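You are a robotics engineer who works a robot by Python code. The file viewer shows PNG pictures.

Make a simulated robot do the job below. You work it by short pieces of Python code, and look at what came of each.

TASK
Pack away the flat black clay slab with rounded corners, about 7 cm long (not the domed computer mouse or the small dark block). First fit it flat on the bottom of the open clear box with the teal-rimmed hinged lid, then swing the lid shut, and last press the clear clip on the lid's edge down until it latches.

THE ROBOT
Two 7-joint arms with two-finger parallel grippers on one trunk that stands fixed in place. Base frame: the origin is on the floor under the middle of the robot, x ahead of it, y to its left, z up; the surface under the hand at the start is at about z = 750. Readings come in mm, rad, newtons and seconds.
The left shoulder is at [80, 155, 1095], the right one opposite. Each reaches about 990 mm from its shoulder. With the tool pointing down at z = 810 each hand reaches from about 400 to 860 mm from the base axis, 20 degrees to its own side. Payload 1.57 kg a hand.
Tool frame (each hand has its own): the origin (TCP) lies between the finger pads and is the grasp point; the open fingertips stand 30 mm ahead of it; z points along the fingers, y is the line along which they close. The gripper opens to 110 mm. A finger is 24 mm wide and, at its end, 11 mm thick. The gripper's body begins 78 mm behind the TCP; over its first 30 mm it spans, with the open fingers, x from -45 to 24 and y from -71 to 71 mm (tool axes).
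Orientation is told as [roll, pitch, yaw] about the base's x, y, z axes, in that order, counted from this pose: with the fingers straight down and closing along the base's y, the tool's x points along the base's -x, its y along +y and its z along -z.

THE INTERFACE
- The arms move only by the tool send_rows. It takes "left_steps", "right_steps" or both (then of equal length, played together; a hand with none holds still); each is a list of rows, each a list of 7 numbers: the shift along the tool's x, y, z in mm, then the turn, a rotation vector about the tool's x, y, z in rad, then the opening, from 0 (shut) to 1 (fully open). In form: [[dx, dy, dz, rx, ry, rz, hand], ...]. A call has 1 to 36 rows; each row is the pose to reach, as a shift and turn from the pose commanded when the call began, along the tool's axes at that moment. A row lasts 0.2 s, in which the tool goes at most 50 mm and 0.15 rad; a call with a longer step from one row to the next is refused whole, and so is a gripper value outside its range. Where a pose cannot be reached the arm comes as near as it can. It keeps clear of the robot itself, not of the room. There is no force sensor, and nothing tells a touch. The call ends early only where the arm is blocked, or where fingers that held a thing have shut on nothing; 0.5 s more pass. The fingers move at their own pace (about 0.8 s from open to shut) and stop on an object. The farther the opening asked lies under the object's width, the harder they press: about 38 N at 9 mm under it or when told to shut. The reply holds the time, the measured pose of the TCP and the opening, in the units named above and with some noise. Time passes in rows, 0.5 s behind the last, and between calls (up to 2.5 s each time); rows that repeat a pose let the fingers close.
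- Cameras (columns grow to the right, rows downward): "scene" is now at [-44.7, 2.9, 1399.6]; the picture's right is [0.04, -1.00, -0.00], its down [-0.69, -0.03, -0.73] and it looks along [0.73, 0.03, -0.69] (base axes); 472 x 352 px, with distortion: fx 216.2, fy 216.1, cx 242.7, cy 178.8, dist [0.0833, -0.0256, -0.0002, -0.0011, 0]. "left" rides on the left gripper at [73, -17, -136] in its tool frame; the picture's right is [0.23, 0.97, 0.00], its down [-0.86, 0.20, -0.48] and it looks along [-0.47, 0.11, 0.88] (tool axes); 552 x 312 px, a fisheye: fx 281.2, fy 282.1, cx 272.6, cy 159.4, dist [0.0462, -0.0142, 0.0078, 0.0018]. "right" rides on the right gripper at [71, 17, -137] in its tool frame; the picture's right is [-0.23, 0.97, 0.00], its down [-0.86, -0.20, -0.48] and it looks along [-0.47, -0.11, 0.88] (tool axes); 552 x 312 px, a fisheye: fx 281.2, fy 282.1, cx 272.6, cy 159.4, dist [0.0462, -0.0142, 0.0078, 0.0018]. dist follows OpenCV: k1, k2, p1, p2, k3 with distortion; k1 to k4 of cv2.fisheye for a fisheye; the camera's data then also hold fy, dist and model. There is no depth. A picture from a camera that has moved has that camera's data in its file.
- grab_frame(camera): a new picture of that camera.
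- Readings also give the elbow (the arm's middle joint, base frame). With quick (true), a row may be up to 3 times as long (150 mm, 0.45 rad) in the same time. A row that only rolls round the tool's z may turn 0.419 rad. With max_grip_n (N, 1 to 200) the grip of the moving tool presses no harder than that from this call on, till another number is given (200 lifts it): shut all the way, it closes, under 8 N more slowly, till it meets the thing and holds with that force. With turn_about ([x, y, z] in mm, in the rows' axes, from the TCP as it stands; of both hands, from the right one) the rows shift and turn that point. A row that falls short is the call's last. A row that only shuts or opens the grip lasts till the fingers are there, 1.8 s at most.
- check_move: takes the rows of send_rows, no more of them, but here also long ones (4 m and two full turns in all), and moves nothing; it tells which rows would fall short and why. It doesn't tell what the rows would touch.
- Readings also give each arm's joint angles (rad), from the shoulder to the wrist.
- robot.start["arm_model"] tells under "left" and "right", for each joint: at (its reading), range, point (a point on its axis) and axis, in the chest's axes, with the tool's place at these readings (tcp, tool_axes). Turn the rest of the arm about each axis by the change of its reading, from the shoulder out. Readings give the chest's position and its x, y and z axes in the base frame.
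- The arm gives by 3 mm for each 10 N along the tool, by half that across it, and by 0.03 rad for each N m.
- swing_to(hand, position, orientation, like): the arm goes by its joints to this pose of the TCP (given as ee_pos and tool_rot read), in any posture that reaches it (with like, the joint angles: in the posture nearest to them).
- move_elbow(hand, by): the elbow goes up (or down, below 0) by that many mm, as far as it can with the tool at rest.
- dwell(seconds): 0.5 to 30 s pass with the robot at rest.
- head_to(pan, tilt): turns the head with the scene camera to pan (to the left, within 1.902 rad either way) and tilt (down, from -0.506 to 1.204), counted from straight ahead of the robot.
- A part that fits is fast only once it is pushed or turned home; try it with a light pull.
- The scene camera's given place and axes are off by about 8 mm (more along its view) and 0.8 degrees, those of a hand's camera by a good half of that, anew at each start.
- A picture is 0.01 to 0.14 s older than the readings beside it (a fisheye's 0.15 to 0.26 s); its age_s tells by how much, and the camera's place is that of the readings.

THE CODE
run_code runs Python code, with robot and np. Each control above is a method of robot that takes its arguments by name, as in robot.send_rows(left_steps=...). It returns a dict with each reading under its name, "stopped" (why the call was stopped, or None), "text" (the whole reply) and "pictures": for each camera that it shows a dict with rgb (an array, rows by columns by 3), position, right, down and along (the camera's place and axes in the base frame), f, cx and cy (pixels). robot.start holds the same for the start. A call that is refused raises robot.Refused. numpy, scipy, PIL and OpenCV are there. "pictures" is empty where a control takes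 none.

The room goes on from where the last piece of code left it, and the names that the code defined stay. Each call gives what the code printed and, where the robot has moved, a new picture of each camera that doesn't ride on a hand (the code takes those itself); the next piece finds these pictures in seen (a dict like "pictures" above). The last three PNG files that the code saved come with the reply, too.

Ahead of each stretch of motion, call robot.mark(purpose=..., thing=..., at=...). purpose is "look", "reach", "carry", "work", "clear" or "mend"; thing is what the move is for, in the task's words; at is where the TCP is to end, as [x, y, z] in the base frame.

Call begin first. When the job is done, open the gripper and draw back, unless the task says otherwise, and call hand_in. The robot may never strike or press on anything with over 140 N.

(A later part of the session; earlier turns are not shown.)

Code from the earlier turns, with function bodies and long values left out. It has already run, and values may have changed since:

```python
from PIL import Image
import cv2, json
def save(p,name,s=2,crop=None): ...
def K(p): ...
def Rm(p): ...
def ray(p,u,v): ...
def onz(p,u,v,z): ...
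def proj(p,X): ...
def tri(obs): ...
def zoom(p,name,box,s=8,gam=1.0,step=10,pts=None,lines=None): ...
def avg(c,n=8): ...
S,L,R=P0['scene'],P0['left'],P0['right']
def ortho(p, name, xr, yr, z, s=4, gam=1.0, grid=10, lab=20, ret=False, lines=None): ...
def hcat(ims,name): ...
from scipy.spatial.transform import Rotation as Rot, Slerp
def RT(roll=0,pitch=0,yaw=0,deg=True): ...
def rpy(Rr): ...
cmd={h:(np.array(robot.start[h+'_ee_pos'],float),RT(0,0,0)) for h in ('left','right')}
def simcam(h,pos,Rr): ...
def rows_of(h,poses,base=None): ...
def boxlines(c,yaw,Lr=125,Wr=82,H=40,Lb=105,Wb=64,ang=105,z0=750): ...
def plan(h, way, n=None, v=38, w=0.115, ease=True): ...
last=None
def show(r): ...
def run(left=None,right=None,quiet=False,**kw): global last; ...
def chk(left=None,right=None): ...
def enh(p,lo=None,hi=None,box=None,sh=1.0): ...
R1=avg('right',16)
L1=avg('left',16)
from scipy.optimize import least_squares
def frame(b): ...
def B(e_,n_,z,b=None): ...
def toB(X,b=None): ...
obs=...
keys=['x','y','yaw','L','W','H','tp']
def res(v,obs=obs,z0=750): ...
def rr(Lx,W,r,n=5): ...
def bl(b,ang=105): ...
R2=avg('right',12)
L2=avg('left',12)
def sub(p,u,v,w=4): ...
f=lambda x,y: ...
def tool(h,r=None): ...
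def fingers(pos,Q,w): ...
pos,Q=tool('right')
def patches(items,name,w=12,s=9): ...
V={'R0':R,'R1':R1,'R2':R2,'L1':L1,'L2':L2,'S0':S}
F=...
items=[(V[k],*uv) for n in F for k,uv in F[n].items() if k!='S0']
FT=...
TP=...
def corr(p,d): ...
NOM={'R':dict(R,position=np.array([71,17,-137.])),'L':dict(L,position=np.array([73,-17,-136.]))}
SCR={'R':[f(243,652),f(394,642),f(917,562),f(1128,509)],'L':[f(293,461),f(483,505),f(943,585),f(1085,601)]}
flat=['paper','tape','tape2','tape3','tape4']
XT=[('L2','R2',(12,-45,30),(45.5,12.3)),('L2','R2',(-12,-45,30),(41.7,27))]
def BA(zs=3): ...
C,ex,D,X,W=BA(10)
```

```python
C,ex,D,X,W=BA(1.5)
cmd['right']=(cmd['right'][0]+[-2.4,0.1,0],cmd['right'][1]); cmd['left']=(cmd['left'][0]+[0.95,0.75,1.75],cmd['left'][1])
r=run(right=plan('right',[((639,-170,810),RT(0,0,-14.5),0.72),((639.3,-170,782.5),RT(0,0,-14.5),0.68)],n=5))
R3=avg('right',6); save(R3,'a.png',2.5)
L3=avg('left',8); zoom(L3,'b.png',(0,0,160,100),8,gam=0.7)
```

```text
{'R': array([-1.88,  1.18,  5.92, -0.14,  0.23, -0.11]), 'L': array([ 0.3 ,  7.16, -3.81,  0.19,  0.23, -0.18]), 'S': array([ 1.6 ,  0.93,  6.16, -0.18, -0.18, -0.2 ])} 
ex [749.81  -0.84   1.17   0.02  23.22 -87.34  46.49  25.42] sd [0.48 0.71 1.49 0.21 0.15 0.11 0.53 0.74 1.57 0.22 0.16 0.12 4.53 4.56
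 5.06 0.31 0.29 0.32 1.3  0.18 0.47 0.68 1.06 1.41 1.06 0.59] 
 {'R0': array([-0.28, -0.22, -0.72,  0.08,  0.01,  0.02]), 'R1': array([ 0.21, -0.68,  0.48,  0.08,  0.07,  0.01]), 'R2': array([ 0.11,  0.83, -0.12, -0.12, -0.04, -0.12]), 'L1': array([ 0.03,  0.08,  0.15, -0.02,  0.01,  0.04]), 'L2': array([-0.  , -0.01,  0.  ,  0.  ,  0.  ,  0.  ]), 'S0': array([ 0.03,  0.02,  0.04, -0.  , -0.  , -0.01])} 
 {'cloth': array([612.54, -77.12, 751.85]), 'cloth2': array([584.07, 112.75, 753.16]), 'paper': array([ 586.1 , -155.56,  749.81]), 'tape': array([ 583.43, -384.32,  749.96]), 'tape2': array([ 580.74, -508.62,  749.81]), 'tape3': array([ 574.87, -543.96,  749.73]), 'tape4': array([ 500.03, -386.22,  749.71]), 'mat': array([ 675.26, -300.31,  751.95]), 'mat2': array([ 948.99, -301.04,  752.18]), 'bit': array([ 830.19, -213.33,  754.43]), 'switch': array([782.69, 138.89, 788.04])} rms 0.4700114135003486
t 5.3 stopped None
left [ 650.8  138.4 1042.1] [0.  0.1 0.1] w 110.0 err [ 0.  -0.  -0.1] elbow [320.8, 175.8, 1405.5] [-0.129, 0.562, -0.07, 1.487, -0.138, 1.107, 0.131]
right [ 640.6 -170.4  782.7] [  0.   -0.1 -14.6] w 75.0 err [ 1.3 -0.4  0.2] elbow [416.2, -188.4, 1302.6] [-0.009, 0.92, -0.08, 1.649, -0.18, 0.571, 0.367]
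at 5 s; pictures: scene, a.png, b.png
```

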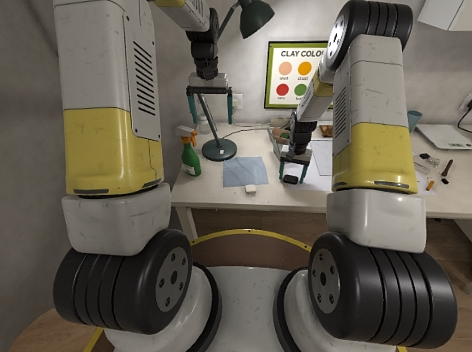

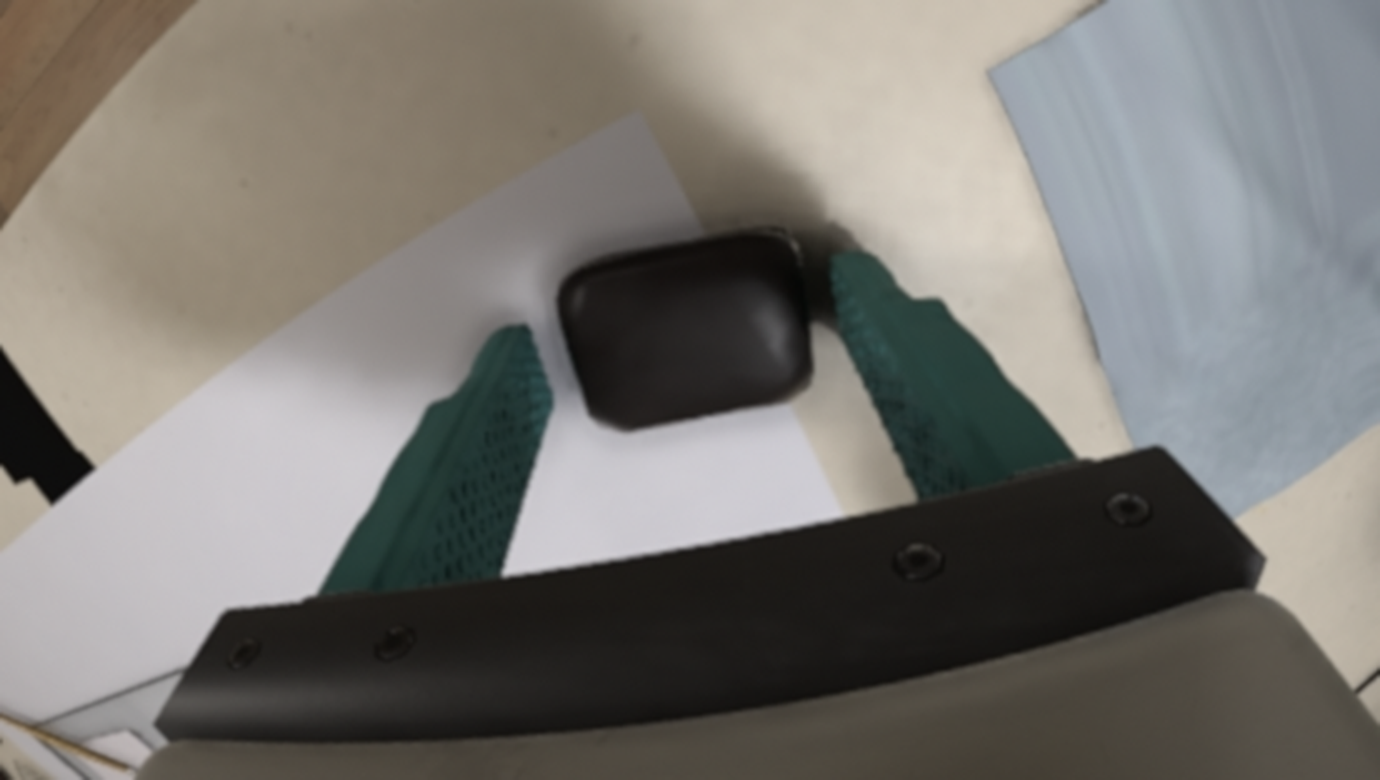

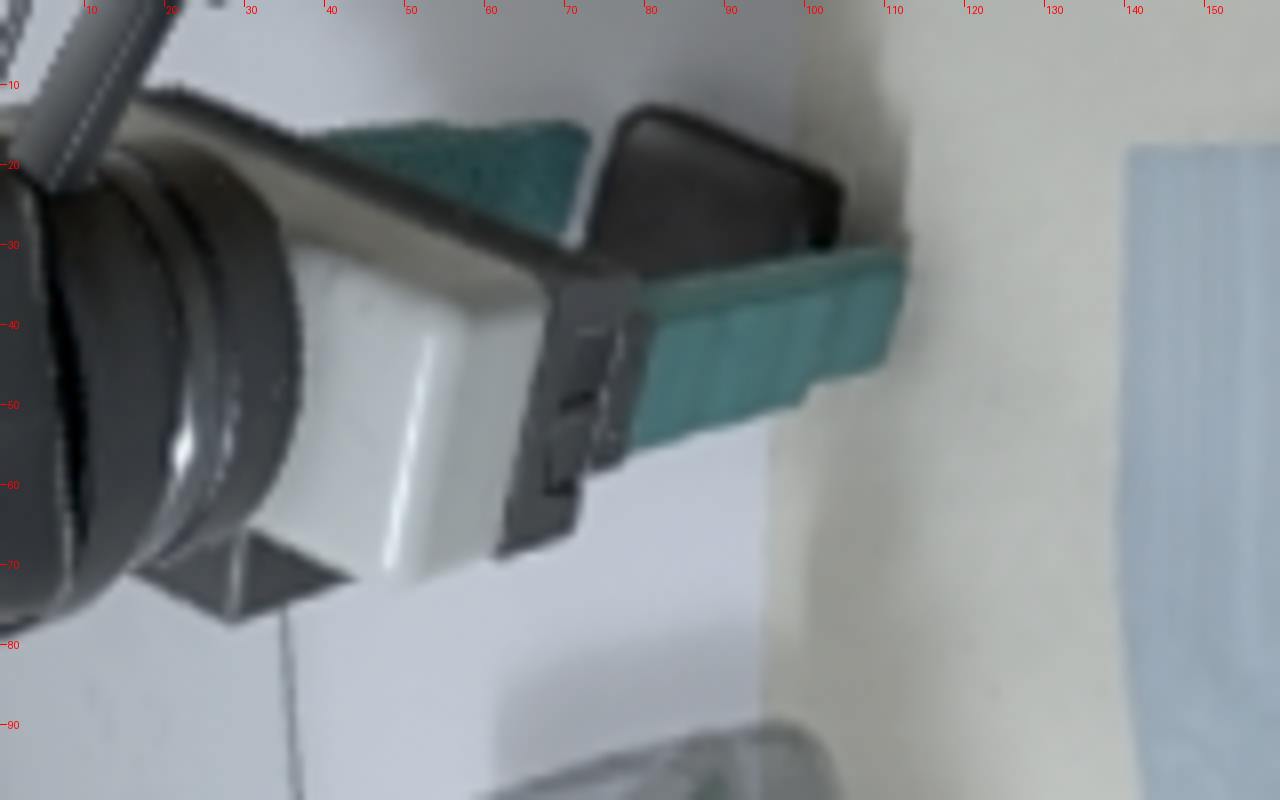

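```python
r=run(right=[(cmd['right'][0],cmd['right'][1],0.0)],max_grip_n=16)
R4=avg('right',6); save(R4,'a.png',2)
NC={c:corr(NOM[c],C[c]) for c in 'RL'}
def onplane(p,u,v,n,d):
    n=np.array(n,float);dd=ray(p,u,v);o=p['position'];return o+dd*(d-o@n)/(dd@n)
for uv in [(900,250),(925,275),(945,292),(975,294),(1000,320),(1050,370),(1120,447),(470,340),(430,398),(400,412),(340,500),(285,595)]:
    print(uv,onplane(NC['R'],*f(*uv),[1,0,0],11))
def cal(p,h,r=None):
    pos,Q=tool(h,r); N=NC[h[0].upper()]; q=dict(p); q['position']=pos+Q@N['position']; q['right'],q['down'],q['along']=(Q@Rm(N)).T; return q
obs2=[(W['R1'] if p is R1 else W['L1'],k,pts) for p,k,pts in obs]+[(W['R2'],'bn',[(315,206),(335,192.5)]),(W['R0'],'rr',[(378,160),(389,190)])]
s=least_squares(lambda v:res(v,obs2),[795,-165,15,125,80,52,4]); box=dict(zip(keys,s.x)); print(box,s.fun)
print('teal corner',[toB(tri([(W['L1'],76.5,110),(W['R0'],463,144)])[0]),tri([(W['L1'],76.5,110),(W['R0'],463,144)])[1]])
print('clip start',[toB(tri([(W['L1'],77.5,125.5),(W['R0'],471,155.5)])[0]),tri([(W['L1'],77.5,125.5),(W['R0'],471,155.5)])[1]])
print('ledge',toB(tri([(W['R1'],301,137.6),(W['L1'],54.5,106.5),(W['R0'],374.5,157)])[0]))
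```

```text
t 6.8 stopped None
left [ 650.8  138.5 1042.1] [0.  0.1 0.1] w 110.0 err [ 0.   0.1 -0.1] elbow [320.8, 175.8, 1405.5] [-0.129, 0.562, -0.07, 1.485, -0.138, 1.107, 0.131]
right [ 640.8 -171.4  783.4] [ -0.1   0.2 -14.6] w 58.4 err [ 1.5 -1.4  0.9] elbow [414.6, -189.1, 1298.6] [-0.009, 0.922, -0.079, 1.642, -0.18, 0.579, 0.367]
(900, 250) [11.  55.  26.3]
(925, 275) [11.  55.3  7.6]
(945, 292) [11.  56.  -3.3]
(975, 294) [11.  61.1 -7.1]
(1000, 320) [ 11.   60.8 -20.4]
(1050, 370) [ 11.   60.9 -40.8]
(1120, 447) [ 11.   60.7 -63.5]
(470, 340) [ 11.  -54.1  28.3]
(430, 398) [ 11.  -55.1  -2.2]
(400, 412) [ 11.  -61.3  -6. ]
(340, 500) [ 11.  -62.  -37.8]
(285, 595) [ 11.  -61.3 -62.9]
{'x': np.float64(801.5595064389266), 'y': np.float64(-155.6169214020969), 'yaw': np.float64(16.44759395718871), 'L': np.float64(120.89978277758807), 'W': np.float64(79.4237776273796), 'H': np.float64(57.32296797715219), 'tp': np.float64(7.105592788646022)} [ 0.7 -0.2 -1.1 -0.  -0.8 -0.8  0.2  0.2 -0.5  0.5  1.  -0.4  0.5  1.1
 -1.3 -1.   0.8  2.   1.5  0.2 -0.5 -0.7 -0.1 -1.2 -0.2  0.4]
teal corner [array([-57. ,  73. , 881.9]), [array([-0.1,  0.2]), array([-0. , -0.2])]]
clip start [array([-40.2,  76.9, 892.8]), [array([ 0.1, -0.4]), array([0. , 0.4])]]
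ledge [-49.1 -42.5 801.9]
at 7 s; pictures: scene, a.png
```

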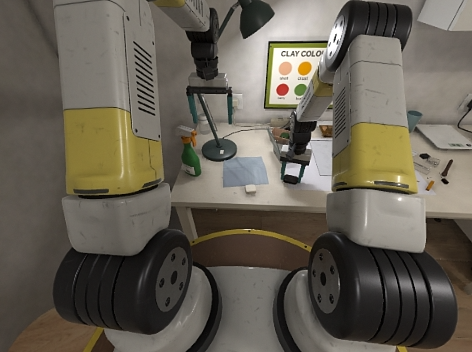

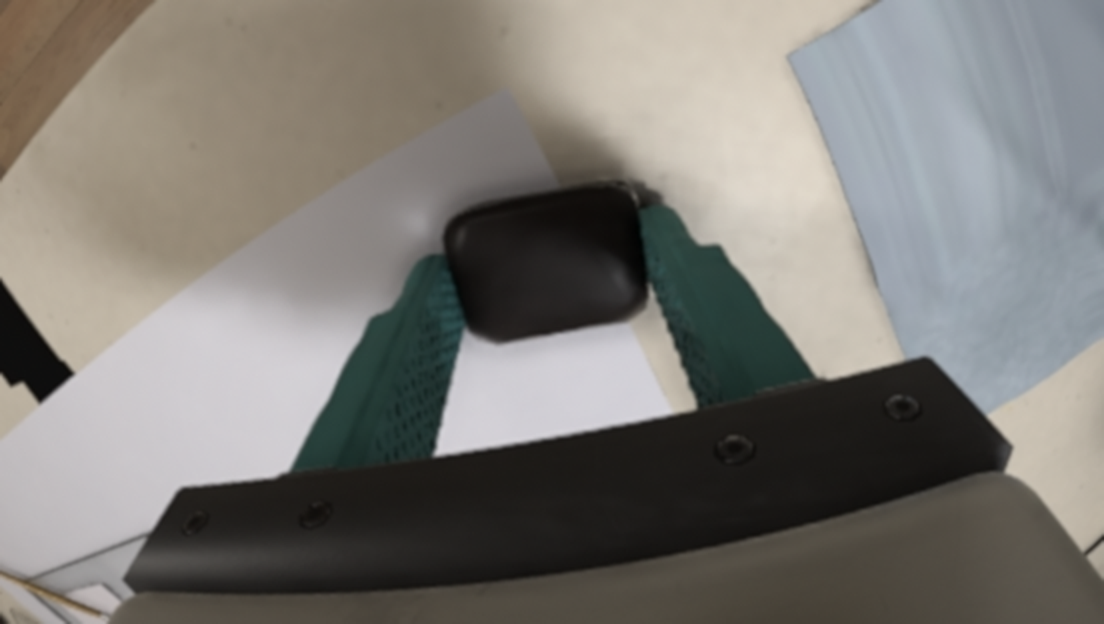

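```python
pos,Q=tool('right'); L3c=cal(L3,'left')
for uv in [(43.5,72),(28.5,77),(16,71)]:
    for y in (0,15): print(uv,y,Q.T@(onplane(L3c,*uv,Q[:,1],Q[:,1]@pos+y)-pos))
Qp=RT(0,0,106.4)
pl=plan('right',[((641,-170,825),RT(0,0,-8),0),((700,-180,875),RT(0,0,50),0),(B(0,-2,862),Qp,0)],w=0.125)
print(len(pl),chk(right=pl))
robot.mark(purpose='carry',thing='flat black clay slab',at=list(map(float,B(0,0,786))))
r=run(right=pl)
R5=cal(avg('right',10),'right'); save(R5,'a.png',2.5)
L5=cal(avg('left',10),'left'); zoom(L5,'b.png',(0,60,160,200),7,gam=0.7)
zoom(enh(R5,20,220),'c.png',(140,40,420,240),5,lines=bl(box)[:2],step=20)
```

```text
(43.5, 72) 0 [-54.3   0.  -70.9]
(43.5, 72) 15 [-43.9  15.  -89.3]
(28.5, 77) 0 [ -53.2    0.  -103. ]
(28.5, 77) 15 [ -42.9   15.  -119.6]
(16, 71) 0 [ -37.4    0.  -129.3]
(16, 71) 15 [ -28.    15.  -144.4]
22 every row is in reach
t 11.6 stopped None
left [ 650.9  138.4 1042.1] [0.  0.1 0.1] w 110.0 err [ 0.1 -0.  -0.1] elbow [318.5, 177.2, 1407.3] [-0.129, 0.56, -0.07, 1.489, -0.138, 1.107, 0.131]
right [ 803.8 -157.7  860.7] [  0.3   0.3 106.3] w 58.4 err [ 1.7 -0.2 -1.3] elbow [462.3, -204.2, 1183.3] [0.133, 1.239, 0.414, 0.723, -0.585, 1.265, -1.648]
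at 12 s; pictures: scene, a.png, b.png, c.png
```

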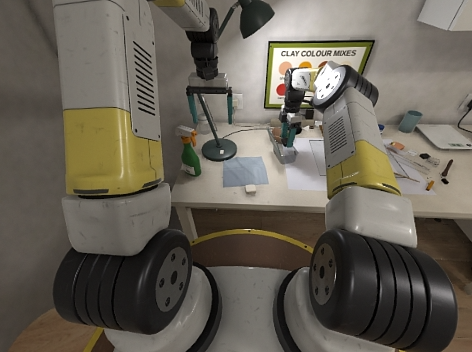

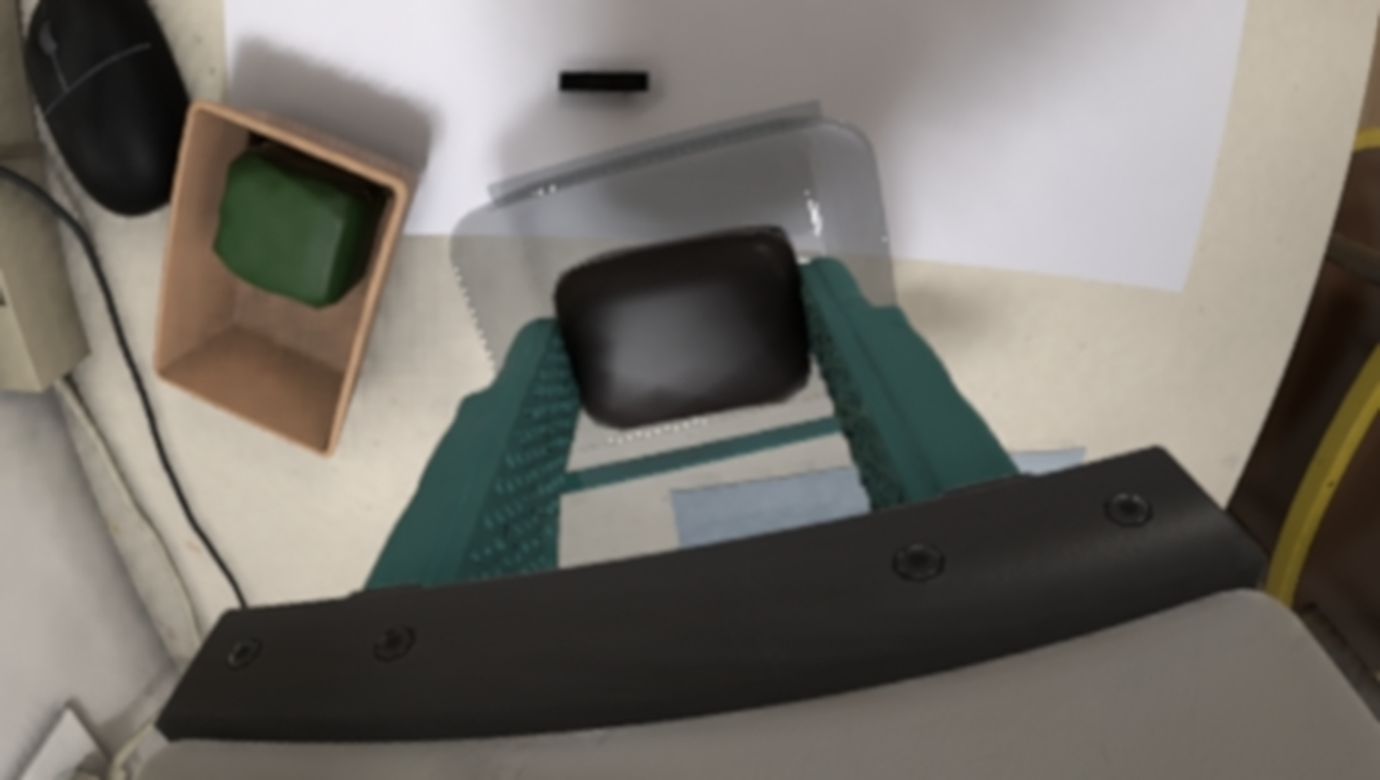

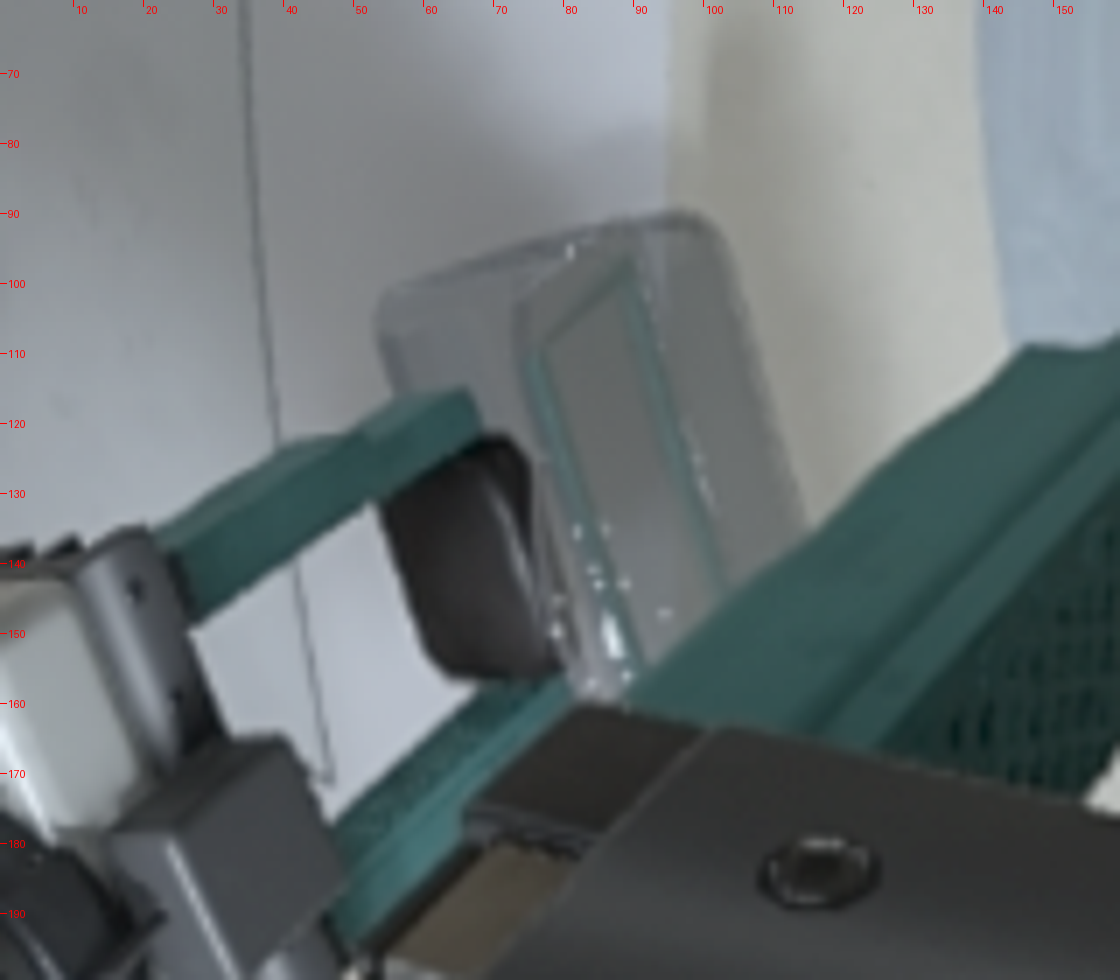

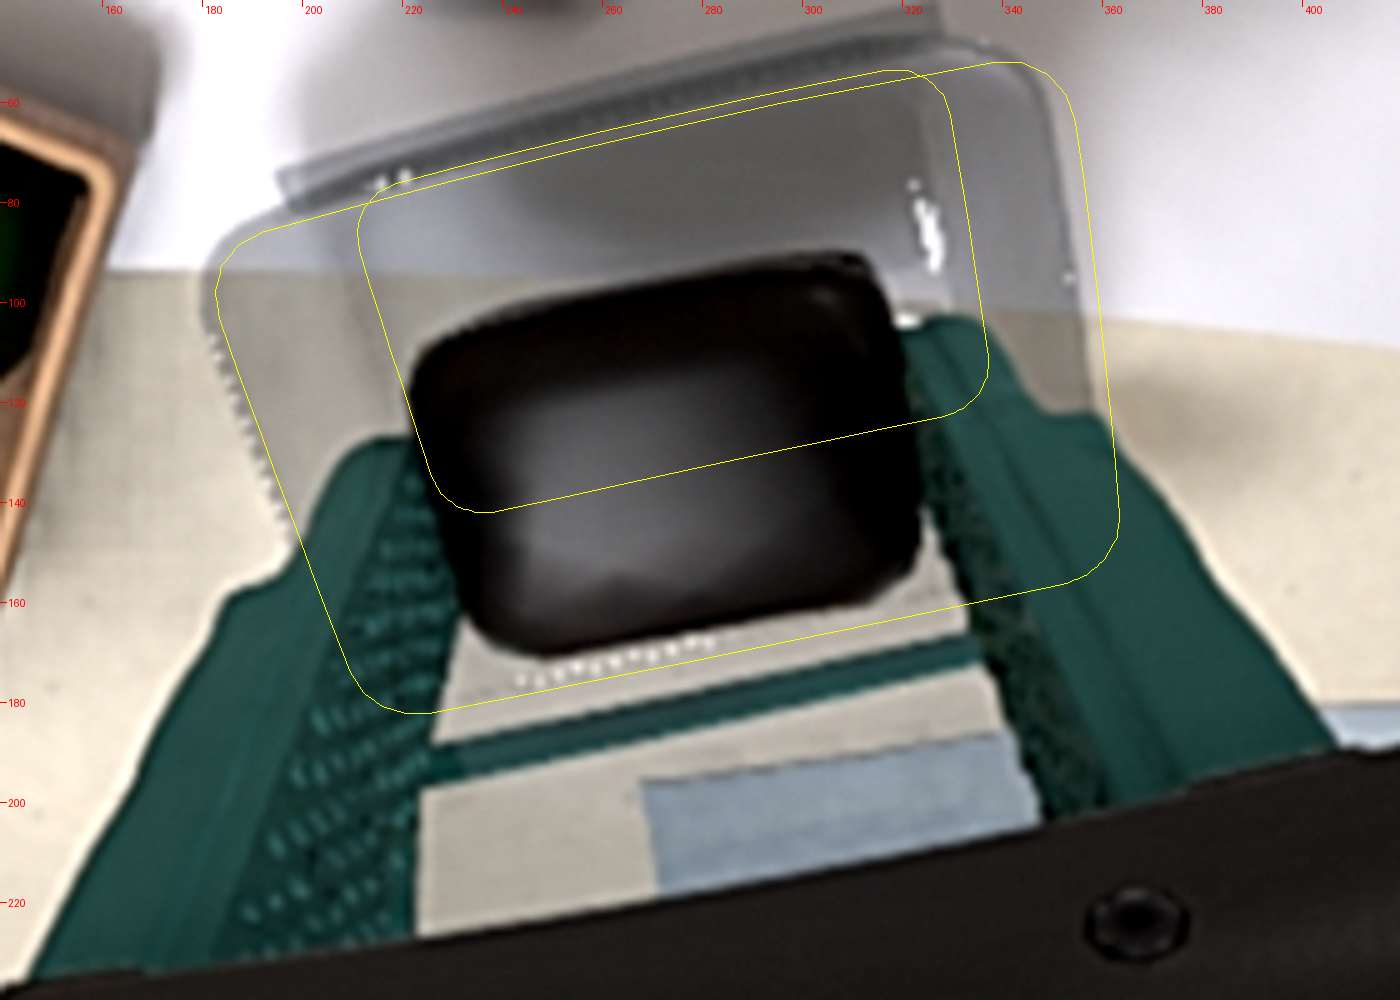

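```python
r5=last
print('bit',onz(R5,*f(604,81),754.4),X['bit'],'paper',onz(R5,*f(1184,291),750),X['paper'])
for nm,uv in [('far',(180.3,102)),('far',(197,147)),('near',(350,65)),('near',(357.5,115)),('latch',(199,80.5)),('latch',(328,46.7)),('hinge',(262,171.5))]:
    print(nm,toB(onz(R5,*uv,807)))
for nm,uv in [('ledge',(195,74)),('ledge',(327,39.3))]: print(nm,toB(onz(R5,*uv,802)))
for nm,uv in [('bfar',(207,95)),('bnear',(327,88))]: print(nm,toB(onz(R5,*uv,753)))
print('tcp',toB(tool('right')[0]))
for uv in [(270,94.5),(280,164),(225,140),(321,120)]: print('slab',toB(onz(R5,*uv,860.7-26)))
print('teal',toB(onz(R5,280,176.5,812)),toB(onz(R5,280,184,816)))
zoom(enh(R5,80,200),'c.png',(160,20,380,200),6,step=20)
```

```text
bit [ 833.2 -213.6  754.4] [ 830.2 -213.3  754.4] paper [ 589.2 -159.6  750. ] [ 586.1 -155.6  749.8]
far [ 62.5 -31.  807. ]
far [ 62.3   5.3 807. ]
near [-57.2 -29.5 807. ]
near [-58.    7.2 807. ]
latch [ 44.4 -42.  807. ]
latch [-44.4 -44.3 807. ]
hinge [ 19.8  36.9 807. ]
ledge [ 47.3 -46.5 802. ]
ledge [-45.5 -48.7 802. ]
bfar [ 57.9 -19.5 753. ]
bnear [-46.8  -1.4 753. ]
tcp [  1.6  -2.6 860.7]
slab [ -1.9 -27.9 834.7]
slab [  2.3  18.3 834.7]
slab [ 32.1  -6.2 834.7]
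slab [-28.4  -5.7 834.7]
teal [  6.7  41.4 812. ] [  7.7  45.5 816. ]
at 12 s; pictures: c.png
```

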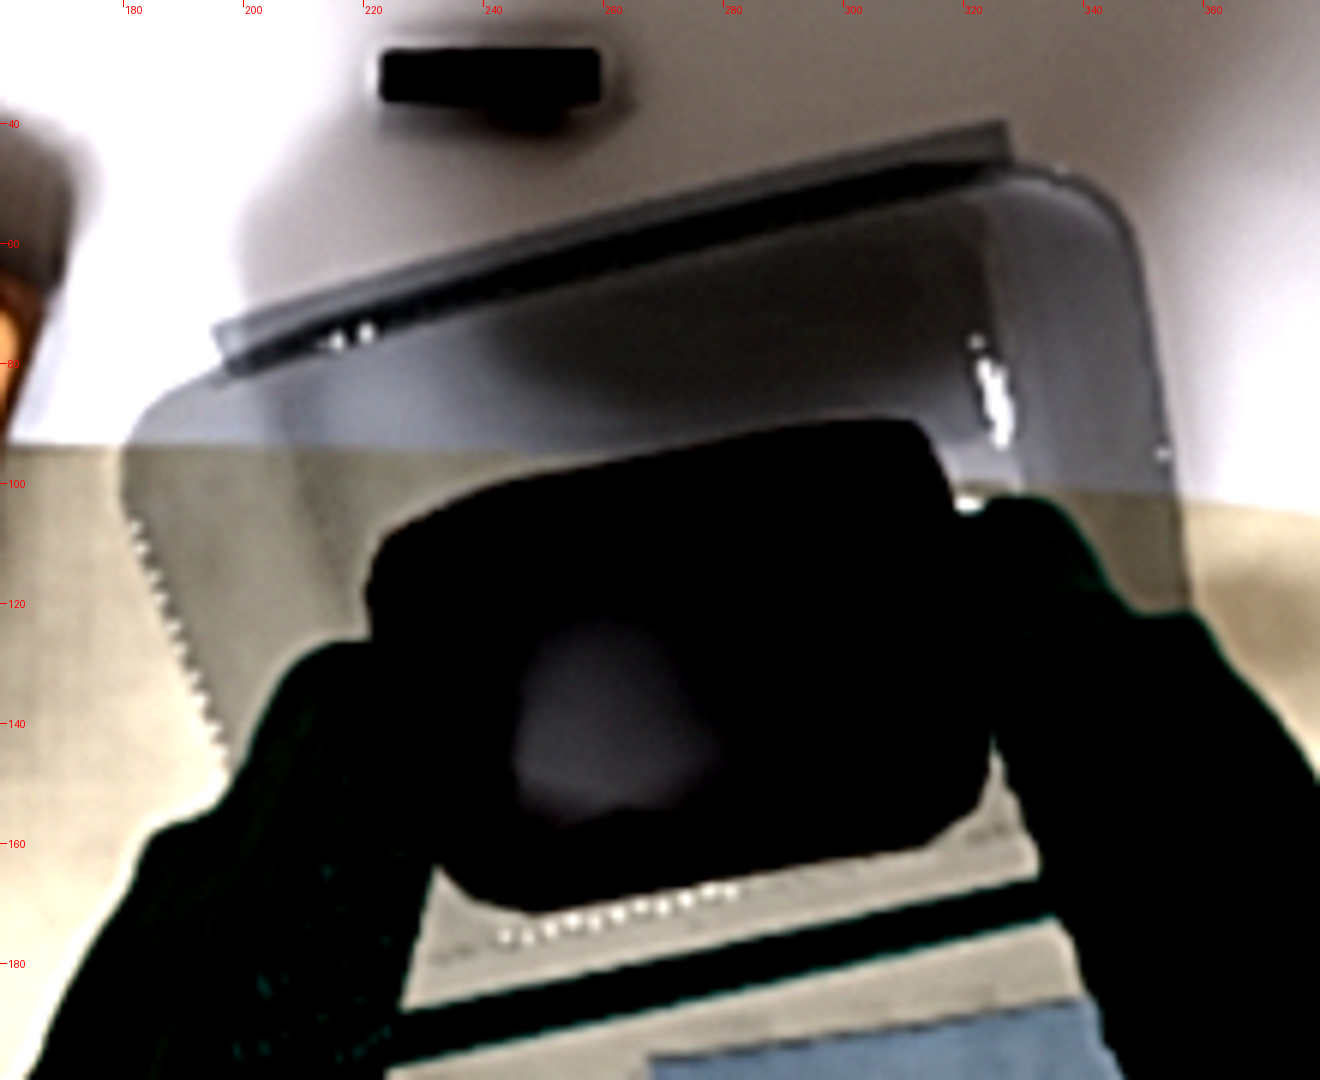

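```python
Qp=RT(0,0,107)
r=run(right=plan('right',[(B(0.8,-1,786),Qp,0)],n=6))
R6=cal(avg('right',10),'right'); save(R6,'a.png',2.5)
L6=cal(avg('left',10),'left'); zoom(L6,'b.png',(0,60,160,200),7,gam=0.7)
```

```text
t 13.2 stopped None
left [ 650.7  138.5 1042.2] [0.  0.1 0.1] w 110.0 err [-0.   0.1  0. ] elbow [318.5, 177.2, 1407.3] [-0.129, 0.56, -0.07, 1.489, -0.138, 1.107, 0.131]
right [ 803.4 -156.3  786.6] [ -0.2   0.3 106.7] w 58.4 err [0.8 0.  0.6] elbow [464.9, -200.3, 1141.9] [0.14, 1.346, 0.391, 0.71, -0.6, 1.159, -1.653]
at 13 s; pictures: scene, a.png, b.png
```

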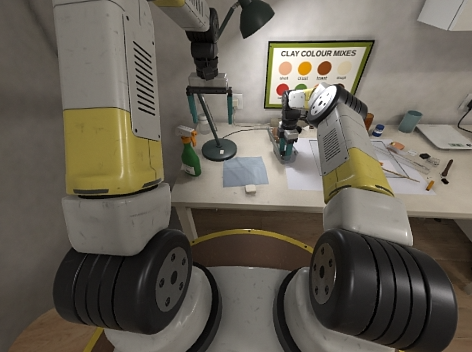

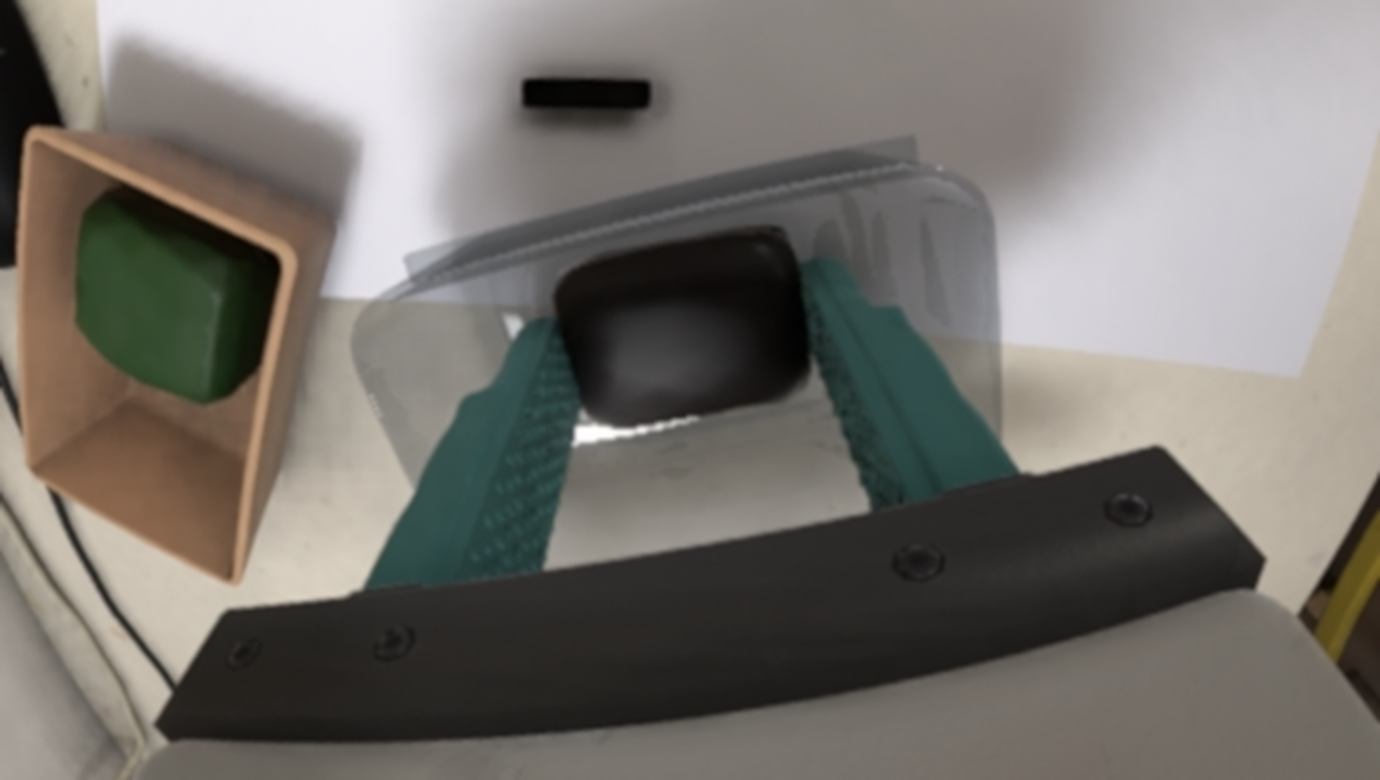

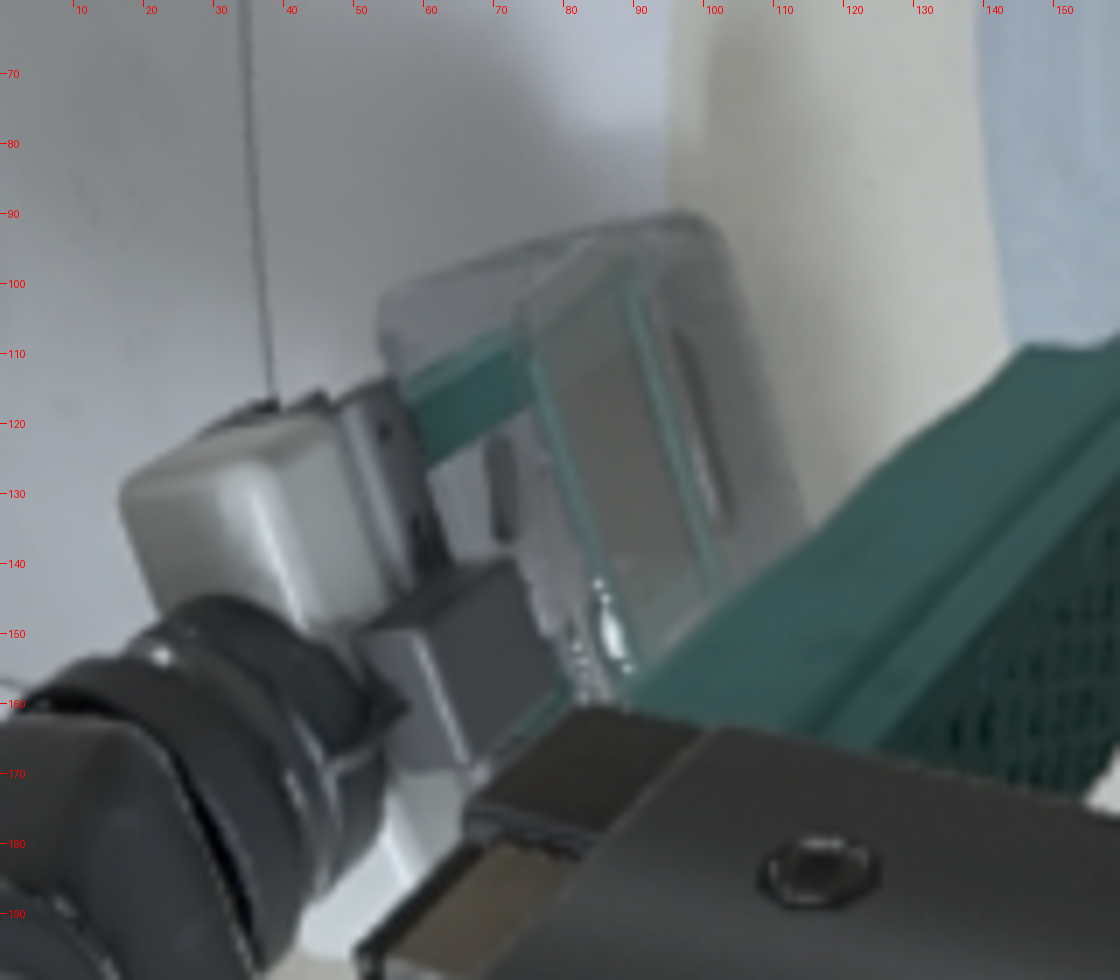

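```python
r6=last
for a,b in [((195,74),f(403,256)),((327,39.3),f(915,135))]:
    x,e=tri([(R5,*a),(R6,*b)]); print('ledge',toB(x),e)
x,e=tri([(R5,327,39.3),(R6,*f(915,135)),(W['R1'],298.5,138.2),(W['R0'],372.6,157.3)]); print('ledge',toB(x),e)
print('bit',tri([(R5,*f(604,81)),(R6,*f(586,93))]),onz(R6,*f(586,93),754.4))
def plane(p,a,b):
    n=np.cross(ray(p,*a),ray(p,*b)); n/=np.linalg.norm(n); return n,n@p['position']
n1,d1=plane(W['R1'],f(1263,301),f(1380,375))
n2,d2=plane(W['S0'],(218.3,144),(198.5,93))
pa=onplane(W['S0'],218.3,144,n1,d1); pb=onplane(W['S0'],198.5,93,n1,d1); print('pole',pa,pb)
print('pole foot',tri([(W['S0'],218.3,144.5),(W['R1'],*f(1263,301)),(W['L1'],*f(646,452))]))
print('pole foot R0',[onplane(W['R0'],*uv,n2,d2) for uv in (f(1327,372),f(1380,402))])
for x in (650,700,750,800,850,900): print('head low edge',onplane(W['S0'],244,38,[1,0,0],x),onplane(W['S0'],274,14,[1,0,0],x),onplane(W['S0'],239,3,[1,0,0],x))
print('spray',tri([(W['S0'],193,132),(W['L1'],*f(876,295))]))
zoom(S,'a.png',(150,0,330,170),6,gam=0.7,step=20)
```

```text
ledge [ 51.5 -44.  787.5] [array([0.7, 0.8]), array([-1. , -1.2])]
ledge [-42.  -50.7 821.5] [array([-0.1,  0.3]), array([ 0.2, -0.4])]
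ledge [-47.6 -46.7 798.5] [array([2.5, 2. ]), array([-2.7, -0.3]), array([ 0.1, -0.4]), array([-0.8,  0.8])]
bit (array([ 838. , -209.8,  699.5]), [array([0.6, 1. ]), array([-0.8, -1.3])]) [ 830.2 -212.8  754.4]
pole [838.  160.1 789.1] [ 835.5  219.9 1034.3]
pole foot (array([835.7, 159. , 786.1]), [array([0.2, 0.3]), array([ 0.5, -0.9]), array([-0.3,  1.5])])
pole foot R0 [array([837.3, 159.6, 788.1]), array([839.8, 173.7, 841.4])]
head low edge [ 650.    28.7 1258.1] [ 650.   -45.9 1307.5] [ 650.    41.  1327.8]
head low edge [ 700.    30.6 1248.2] [ 700.   -49.4 1301.2] [ 700.    43.9 1323. ]
head low edge [ 750.    32.6 1238.3] [ 750.   -52.8 1294.9] [ 750.    46.8 1318.2]
head low edge [ 800.    34.6 1228.4] [ 800.   -56.2 1288.6] [ 800.    49.7 1313.3]
head low edge [ 850.    36.6 1218.5] [ 850.   -59.6 1282.3] [ 850.    52.5 1308.5]
head low edge [ 900.    38.5 1208.6] [ 900.   -63.1 1276. ] [ 900.    55.4 1303.7]
spray (array([639. , 206.9, 973.3]), [array([1.4, 0.4]), array([6. , 1.6])])
at 13 s; pictures: a.png
```

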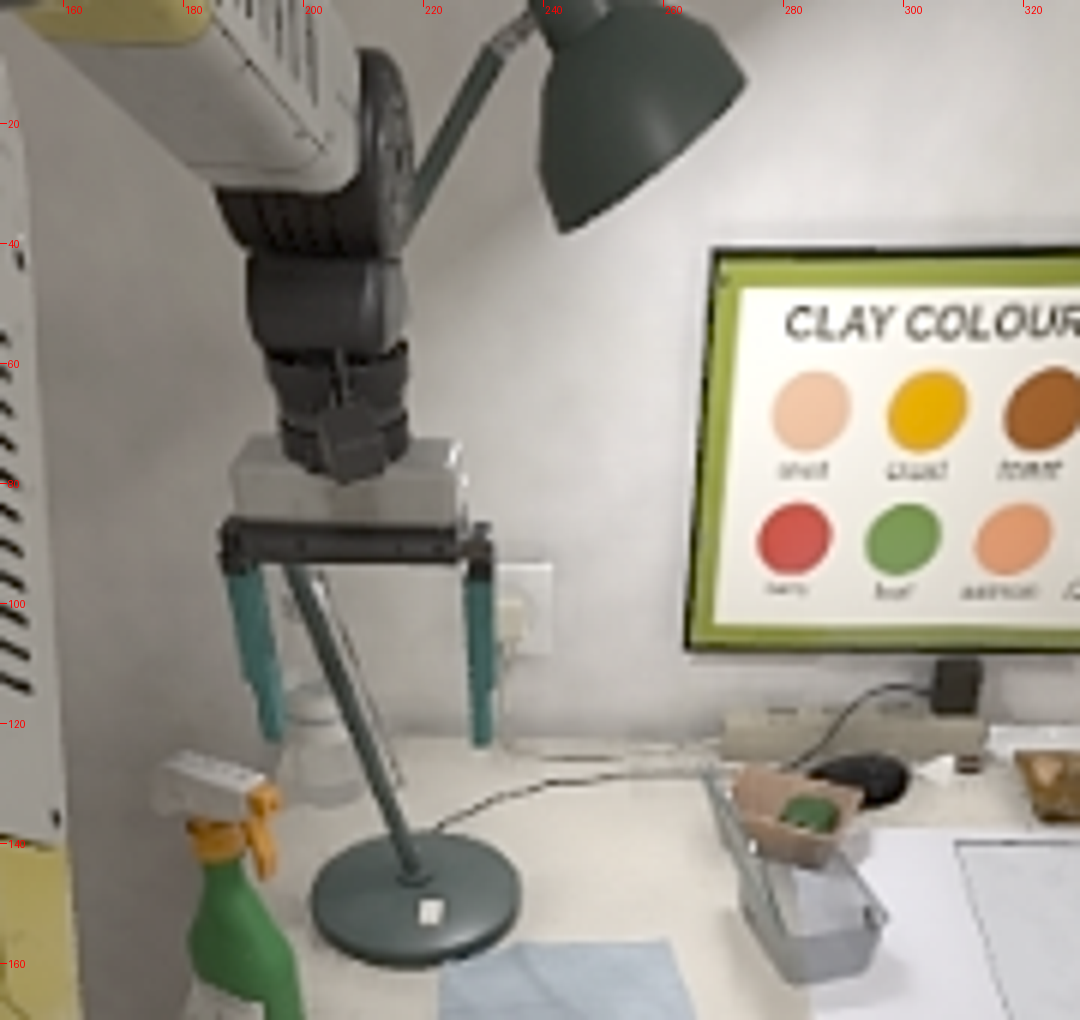

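```python
box.update(x=802.5,y=-156.0,yaw=17.0)
p0=cmd['right'][0].copy()
robot.mark(purpose='clear',thing='flat black clay slab',at=[float(p0[0]),float(p0[1]),860.])
r=run(right=[(p0+[0,0,-1],Qp,0.0),(p0+[0,0,-1],Qp,0.60)])
if r['right_width']>63 and not r['stopped']:
    r=run(right=plan('right',[((p0[0],p0[1],860),Qp,0.60)],n=4))
R7=cal(avg('right',10),'right'); save(R7,'a.png',2.5)
Ql=RT(0,-40,-73); Qr=RT(15,-13,17)
def tipL(n,z,e=0,Q=None):
    Q=Ql if Q is None else Q
    return B(e,n,z)-30*Q[:,2]
def tipR(n,z,e=0,Q=None):
    Q=Qr if Q is None else Q
    return B(e,n,z)-30*Q[:,2]
print(chk(left=[(tipL(100,870),Ql,.36),(tipL(40,880),Ql,.36),(tipL(-15,840),Ql,.36),(tipL(-20,815),Ql,.36)]))
print(chk(right=[(tipR(-115,865),Qr,0),(tipR(-65,830),Qr,0),(tipR(-65,795),Qr,0),(tipR(-52,795),Qr,0)]))
```

```text
t 14.0 stopped None
left [ 650.9  138.5 1042.1] [0.  0.1 0.1] w 110.0 err [ 0.1  0.1 -0.1] elbow [319.4, 176.5, 1405.9] [-0.129, 0.56, -0.07, 1.487, -0.138, 1.107, 0.131]
right [ 803.  -156.3  785.1] [ -0.2   0.  107.1] w 66.1 err [0.4 0.  0.1] elbow [470.5, -202.4, 1138.3] [0.141, 1.351, 0.394, 0.705, -0.597, 1.161, -1.663]
t 15.2 stopped None
left [ 650.9  138.4 1042.1] [0.  0.1 0.1] w 110.0 err [ 0.1 -0.  -0.1] elbow [319.4, 176.5, 1405.9] [-0.129, 0.562, -0.07, 1.487, -0.138, 1.107, 0.131]
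right [ 803.6 -156.5  862. ] [ -0.2   0.  107.1] w 66.1 err [ 1.  -0.2  2. ] elbow [459.5, -206.3, 1187.4] [0.134, 1.23, 0.403, 0.742, -0.572, 1.244, -1.662]
every row is in reach
right hand would fall short: row 1 (row 1: the arm is stretched; short by 43.0 mm and 0.524 rad; another posture of the arm reaches the last pose)
at 15 s; pictures: scene, a.png
```

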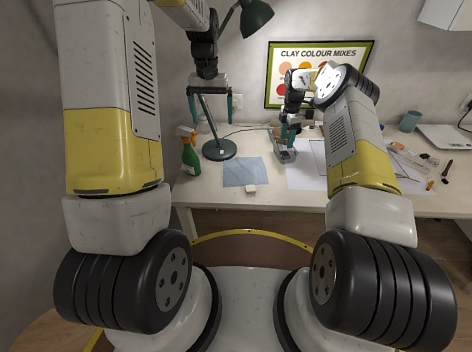

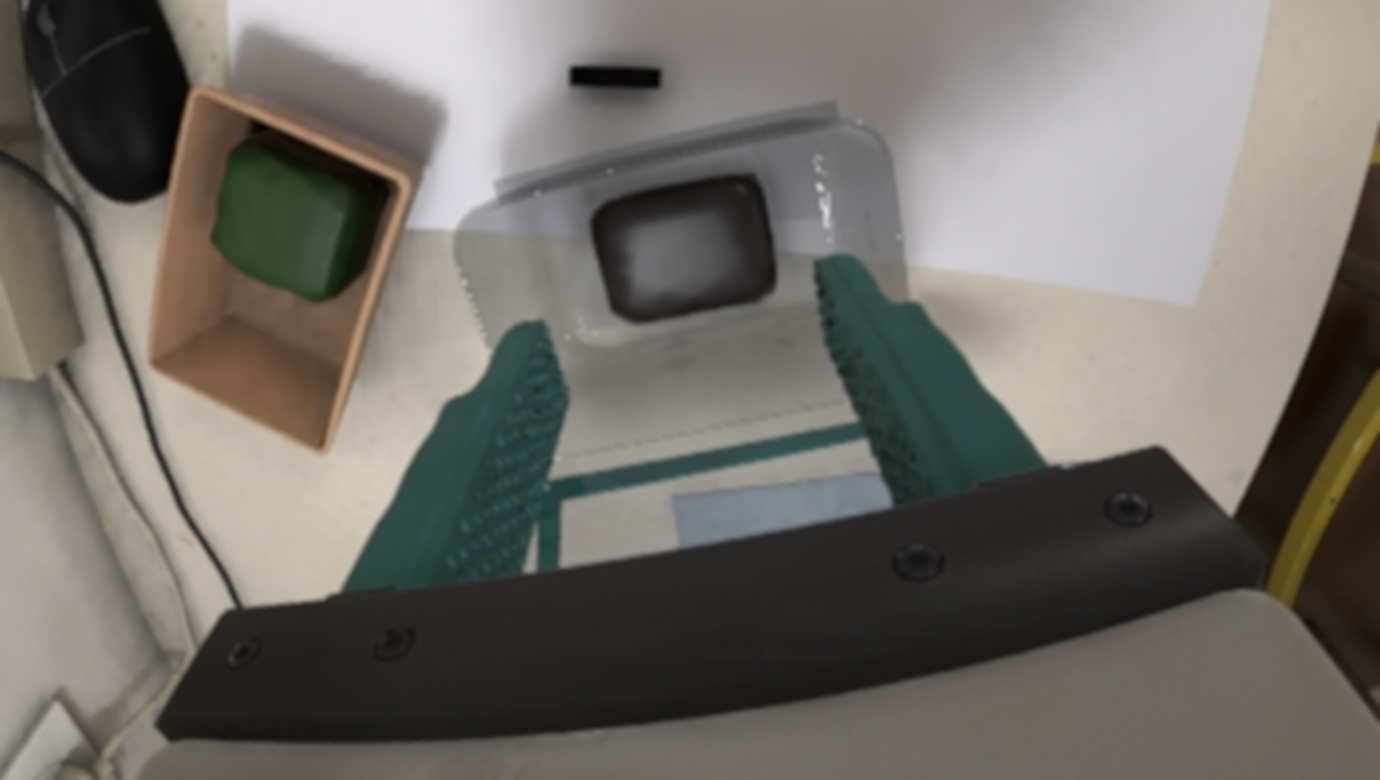

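```python
for be,al in [(15,13),(15,16),(15,20),(20,20),(12,16)]:
    Q=RT(be,-al,17)
    print(be,al,chk(right=[(tipR(-100,860,-25,Q),Q,0),(tipR(-65,835,0,Q),Q,0),(tipR(-68,795,0,Q),Q,0),(tipR(-52,795,0,Q),Q,0)]))
Qr=RT(15,-18,17)
plr=plan('right',[(B(-12,-40,882),RT(5,-4,70),.3),(tipR(-100,860,-25),Qr,0)],n=17)
Qlm=RT(0,-20,-40)
pll=plan('left',[((700,65,965),Qlm,.65),(tipL(105,870),Ql,.36)],n=17)
print(chk(left=pll,right=plr))
for (p,Q,g),(p2,Q2,g2) in zip(pll,plr): print('L tip',p+30*Q[:,2],'wrist',p-243*Q[:,2],'cam',p+Q@[73,-17,-136],' R tipB',toB(p2+30*Q2[:,2]),'wrist',p2-243*Q2[:,2])
```

```text
15 13 every row is in reach
15 16 every row is in reach
15 20 every row is in reach
20 20 every row is in reach
12 16 every row is in reach
every row is in reach
L tip [ 653.7  134.9 1007.4] wrist [ 647.9  137.2 1280.3] cam [ 576.5  122.5 1171.9]  R tipB [ -1.1  -3.2 832.5] wrist [ 804.4 -161.1 1105.5]
L tip [ 657.6  130.1 1001.4] wrist [ 644.6  135.5 1274. ] cam [ 575.4  123.8 1163.8]  R tipB [ -2.4  -6.8 835.6] wrist [ 806.5 -167.3 1108.5]
L tip [662.4 123.8 994.3] wrist [ 641.2  133.6 1266.3] cam [ 574.9  125.  1154. ]  R tipB [ -4.  -11.2 839.1] wrist [ 808.7 -174.9 1111.9]
L tip [668.2 116.1 986.2] wrist [ 638.1  131.4 1257. ] cam [ 575.4  126.1 1142.5]  R tipB [ -5.8 -16.3 842.8] wrist [ 811.  -183.9 1115.5]
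L tip [674.9 106.9 977.2] wrist [ 635.5  129.  1246.5] cam [ 577.2  127.  1129.6]  R tipB [ -7.8 -21.9 846.4] wrist [ 813.2 -194.  1118.8]
L tip [682.4  96.3 967.7] wrist [ 633.9  126.4 1234.7] cam [ 580.5  127.5 1115.4]  R tipB [-10.  -28.2 849.6] wrist [ 815.1 -205.3 1121.5]
L tip [690.5  84.6 957.6] wrist [ 633.4  123.8 1221.7] cam [ 585.6  127.6 1100.2]  R tipB [-12.2 -34.8 851.8] wrist [ 816.5 -217.4 1123.2]
L tip [699.   71.8 947.3] wrist [ 634.2  121.1 1207.9] cam [ 592.4  127.1 1084.2]  R tipB [-13.9 -41.6 853.1] wrist [ 813.4 -234.2 1123.7]
L tip [707.9  58.4 936.8] wrist [ 636.3  118.4 1193.3] cam [ 600.9  126.  1067.8]  R tipB [-15.3 -48.5 854.4] wrist [ 807.6 -252.4 1123.5]
L tip [716.6  43.3 926.4] wrist [ 643.5  121.6 1177.5] cam [ 612.5  126.3 1050.7]  R tipB [-16.7 -55.7 855.6] wrist [ 800.8 -270.  1122.8]
L tip [725.8  27.4 916.3] wrist [ 652.8  123.3 1161.2] cam [ 625.9  124.7 1033.4]  R tipB [-18.2 -63.  856.6] wrist [ 793.2 -286.4 1121.6]
L tip [734.9  11.1 906.5] wrist [ 663.8  123.6 1144.9] cam [ 640.5  121.5 1016.4]  R tipB [-19.5 -70.3 857.6] wrist [ 785.2 -301.5 1120.1]
L tip [743.9  -4.9 897.3] wrist [ 675.8  122.5 1129. ] cam [ 655.7  117.  1000. ]  R tipB [-20.8 -77.5 858.4] wrist [ 777.  -314.9 1118.2]
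L tip [752.3 -20.1 888.9] wrist [ 688.3  120.5 1113.9] cam [670.8 111.5 984.8]  R tipB [-22.1 -84.2 859. ] wrist [ 769.2 -326.6 1116.2]
L tip [760.  -34.  881.4] wrist [ 700.4  117.8 1100.3] cam [685.  105.7 971.1]  R tipB [-23.2 -90.3 859.4] wrist [ 761.9 -336.4 1114.2]
L tip [766.5 -46.  875. ] wrist [ 711.3  114.9 1088.5] cam [697.7  99.9 959.5]  R tipB [-24.2 -95.7 859.8] wrist [ 755.6 -344.4 1112.4]
L tip [771.8 -55.6 870. ] wrist [ 720.5  112.2 1079.1] cam [708.   95.  950.2]  R tipB [ -25. -100.  860.] wrist [ 750.6 -350.3 1110.8]
at 15 s; pictures: scene
```

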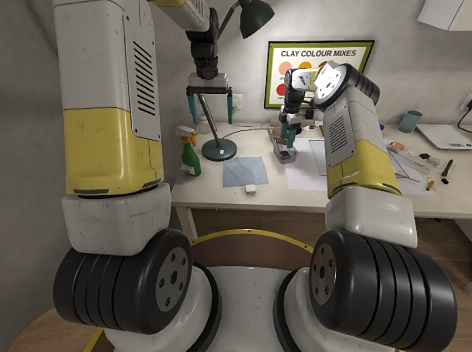

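```python
plr=plan('right',[(B(-14,-42,880),RT(0,-8,66),.3),(tipR(-100,860,-25),Qr,0)],n=17)
print(chk(left=pll,right=plr))
robot.mark(purpose='reach',thing='teal-rimmed hinged lid',at=list(map(float,tipL(105,870))))
r=run(left=pll,right=plr)
R8=cal(avg('right',10),'right'); save(R8,'a.png',2.5)
L8=cal(avg('left',10),'left'); save(L8,'b.png',2.5); r8=last
```

```text
every row is in reach
t 19.7 stopped None
left [764.4 -37.9 891.8] [  0.1 -40.  -73.1] w 39.5 err [-1.8 -0.8 -1.2] elbow [434.4, 264.7, 1230.1] [0.305, 1.105, 0.675, 1.307, -0.136, 0.627, -1.216]
right [ 801.6 -268.5  888.1] [ 15.1 -17.9  17. ] w 0.0 err [0.1 0.5 0.5] elbow [412.7, -320.0, 1219.9] [0.45, 1.087, 0.412, 0.944, -0.147, 0.99, -0.565]
at 20 s; pictures: scene, a.png, b.png
```

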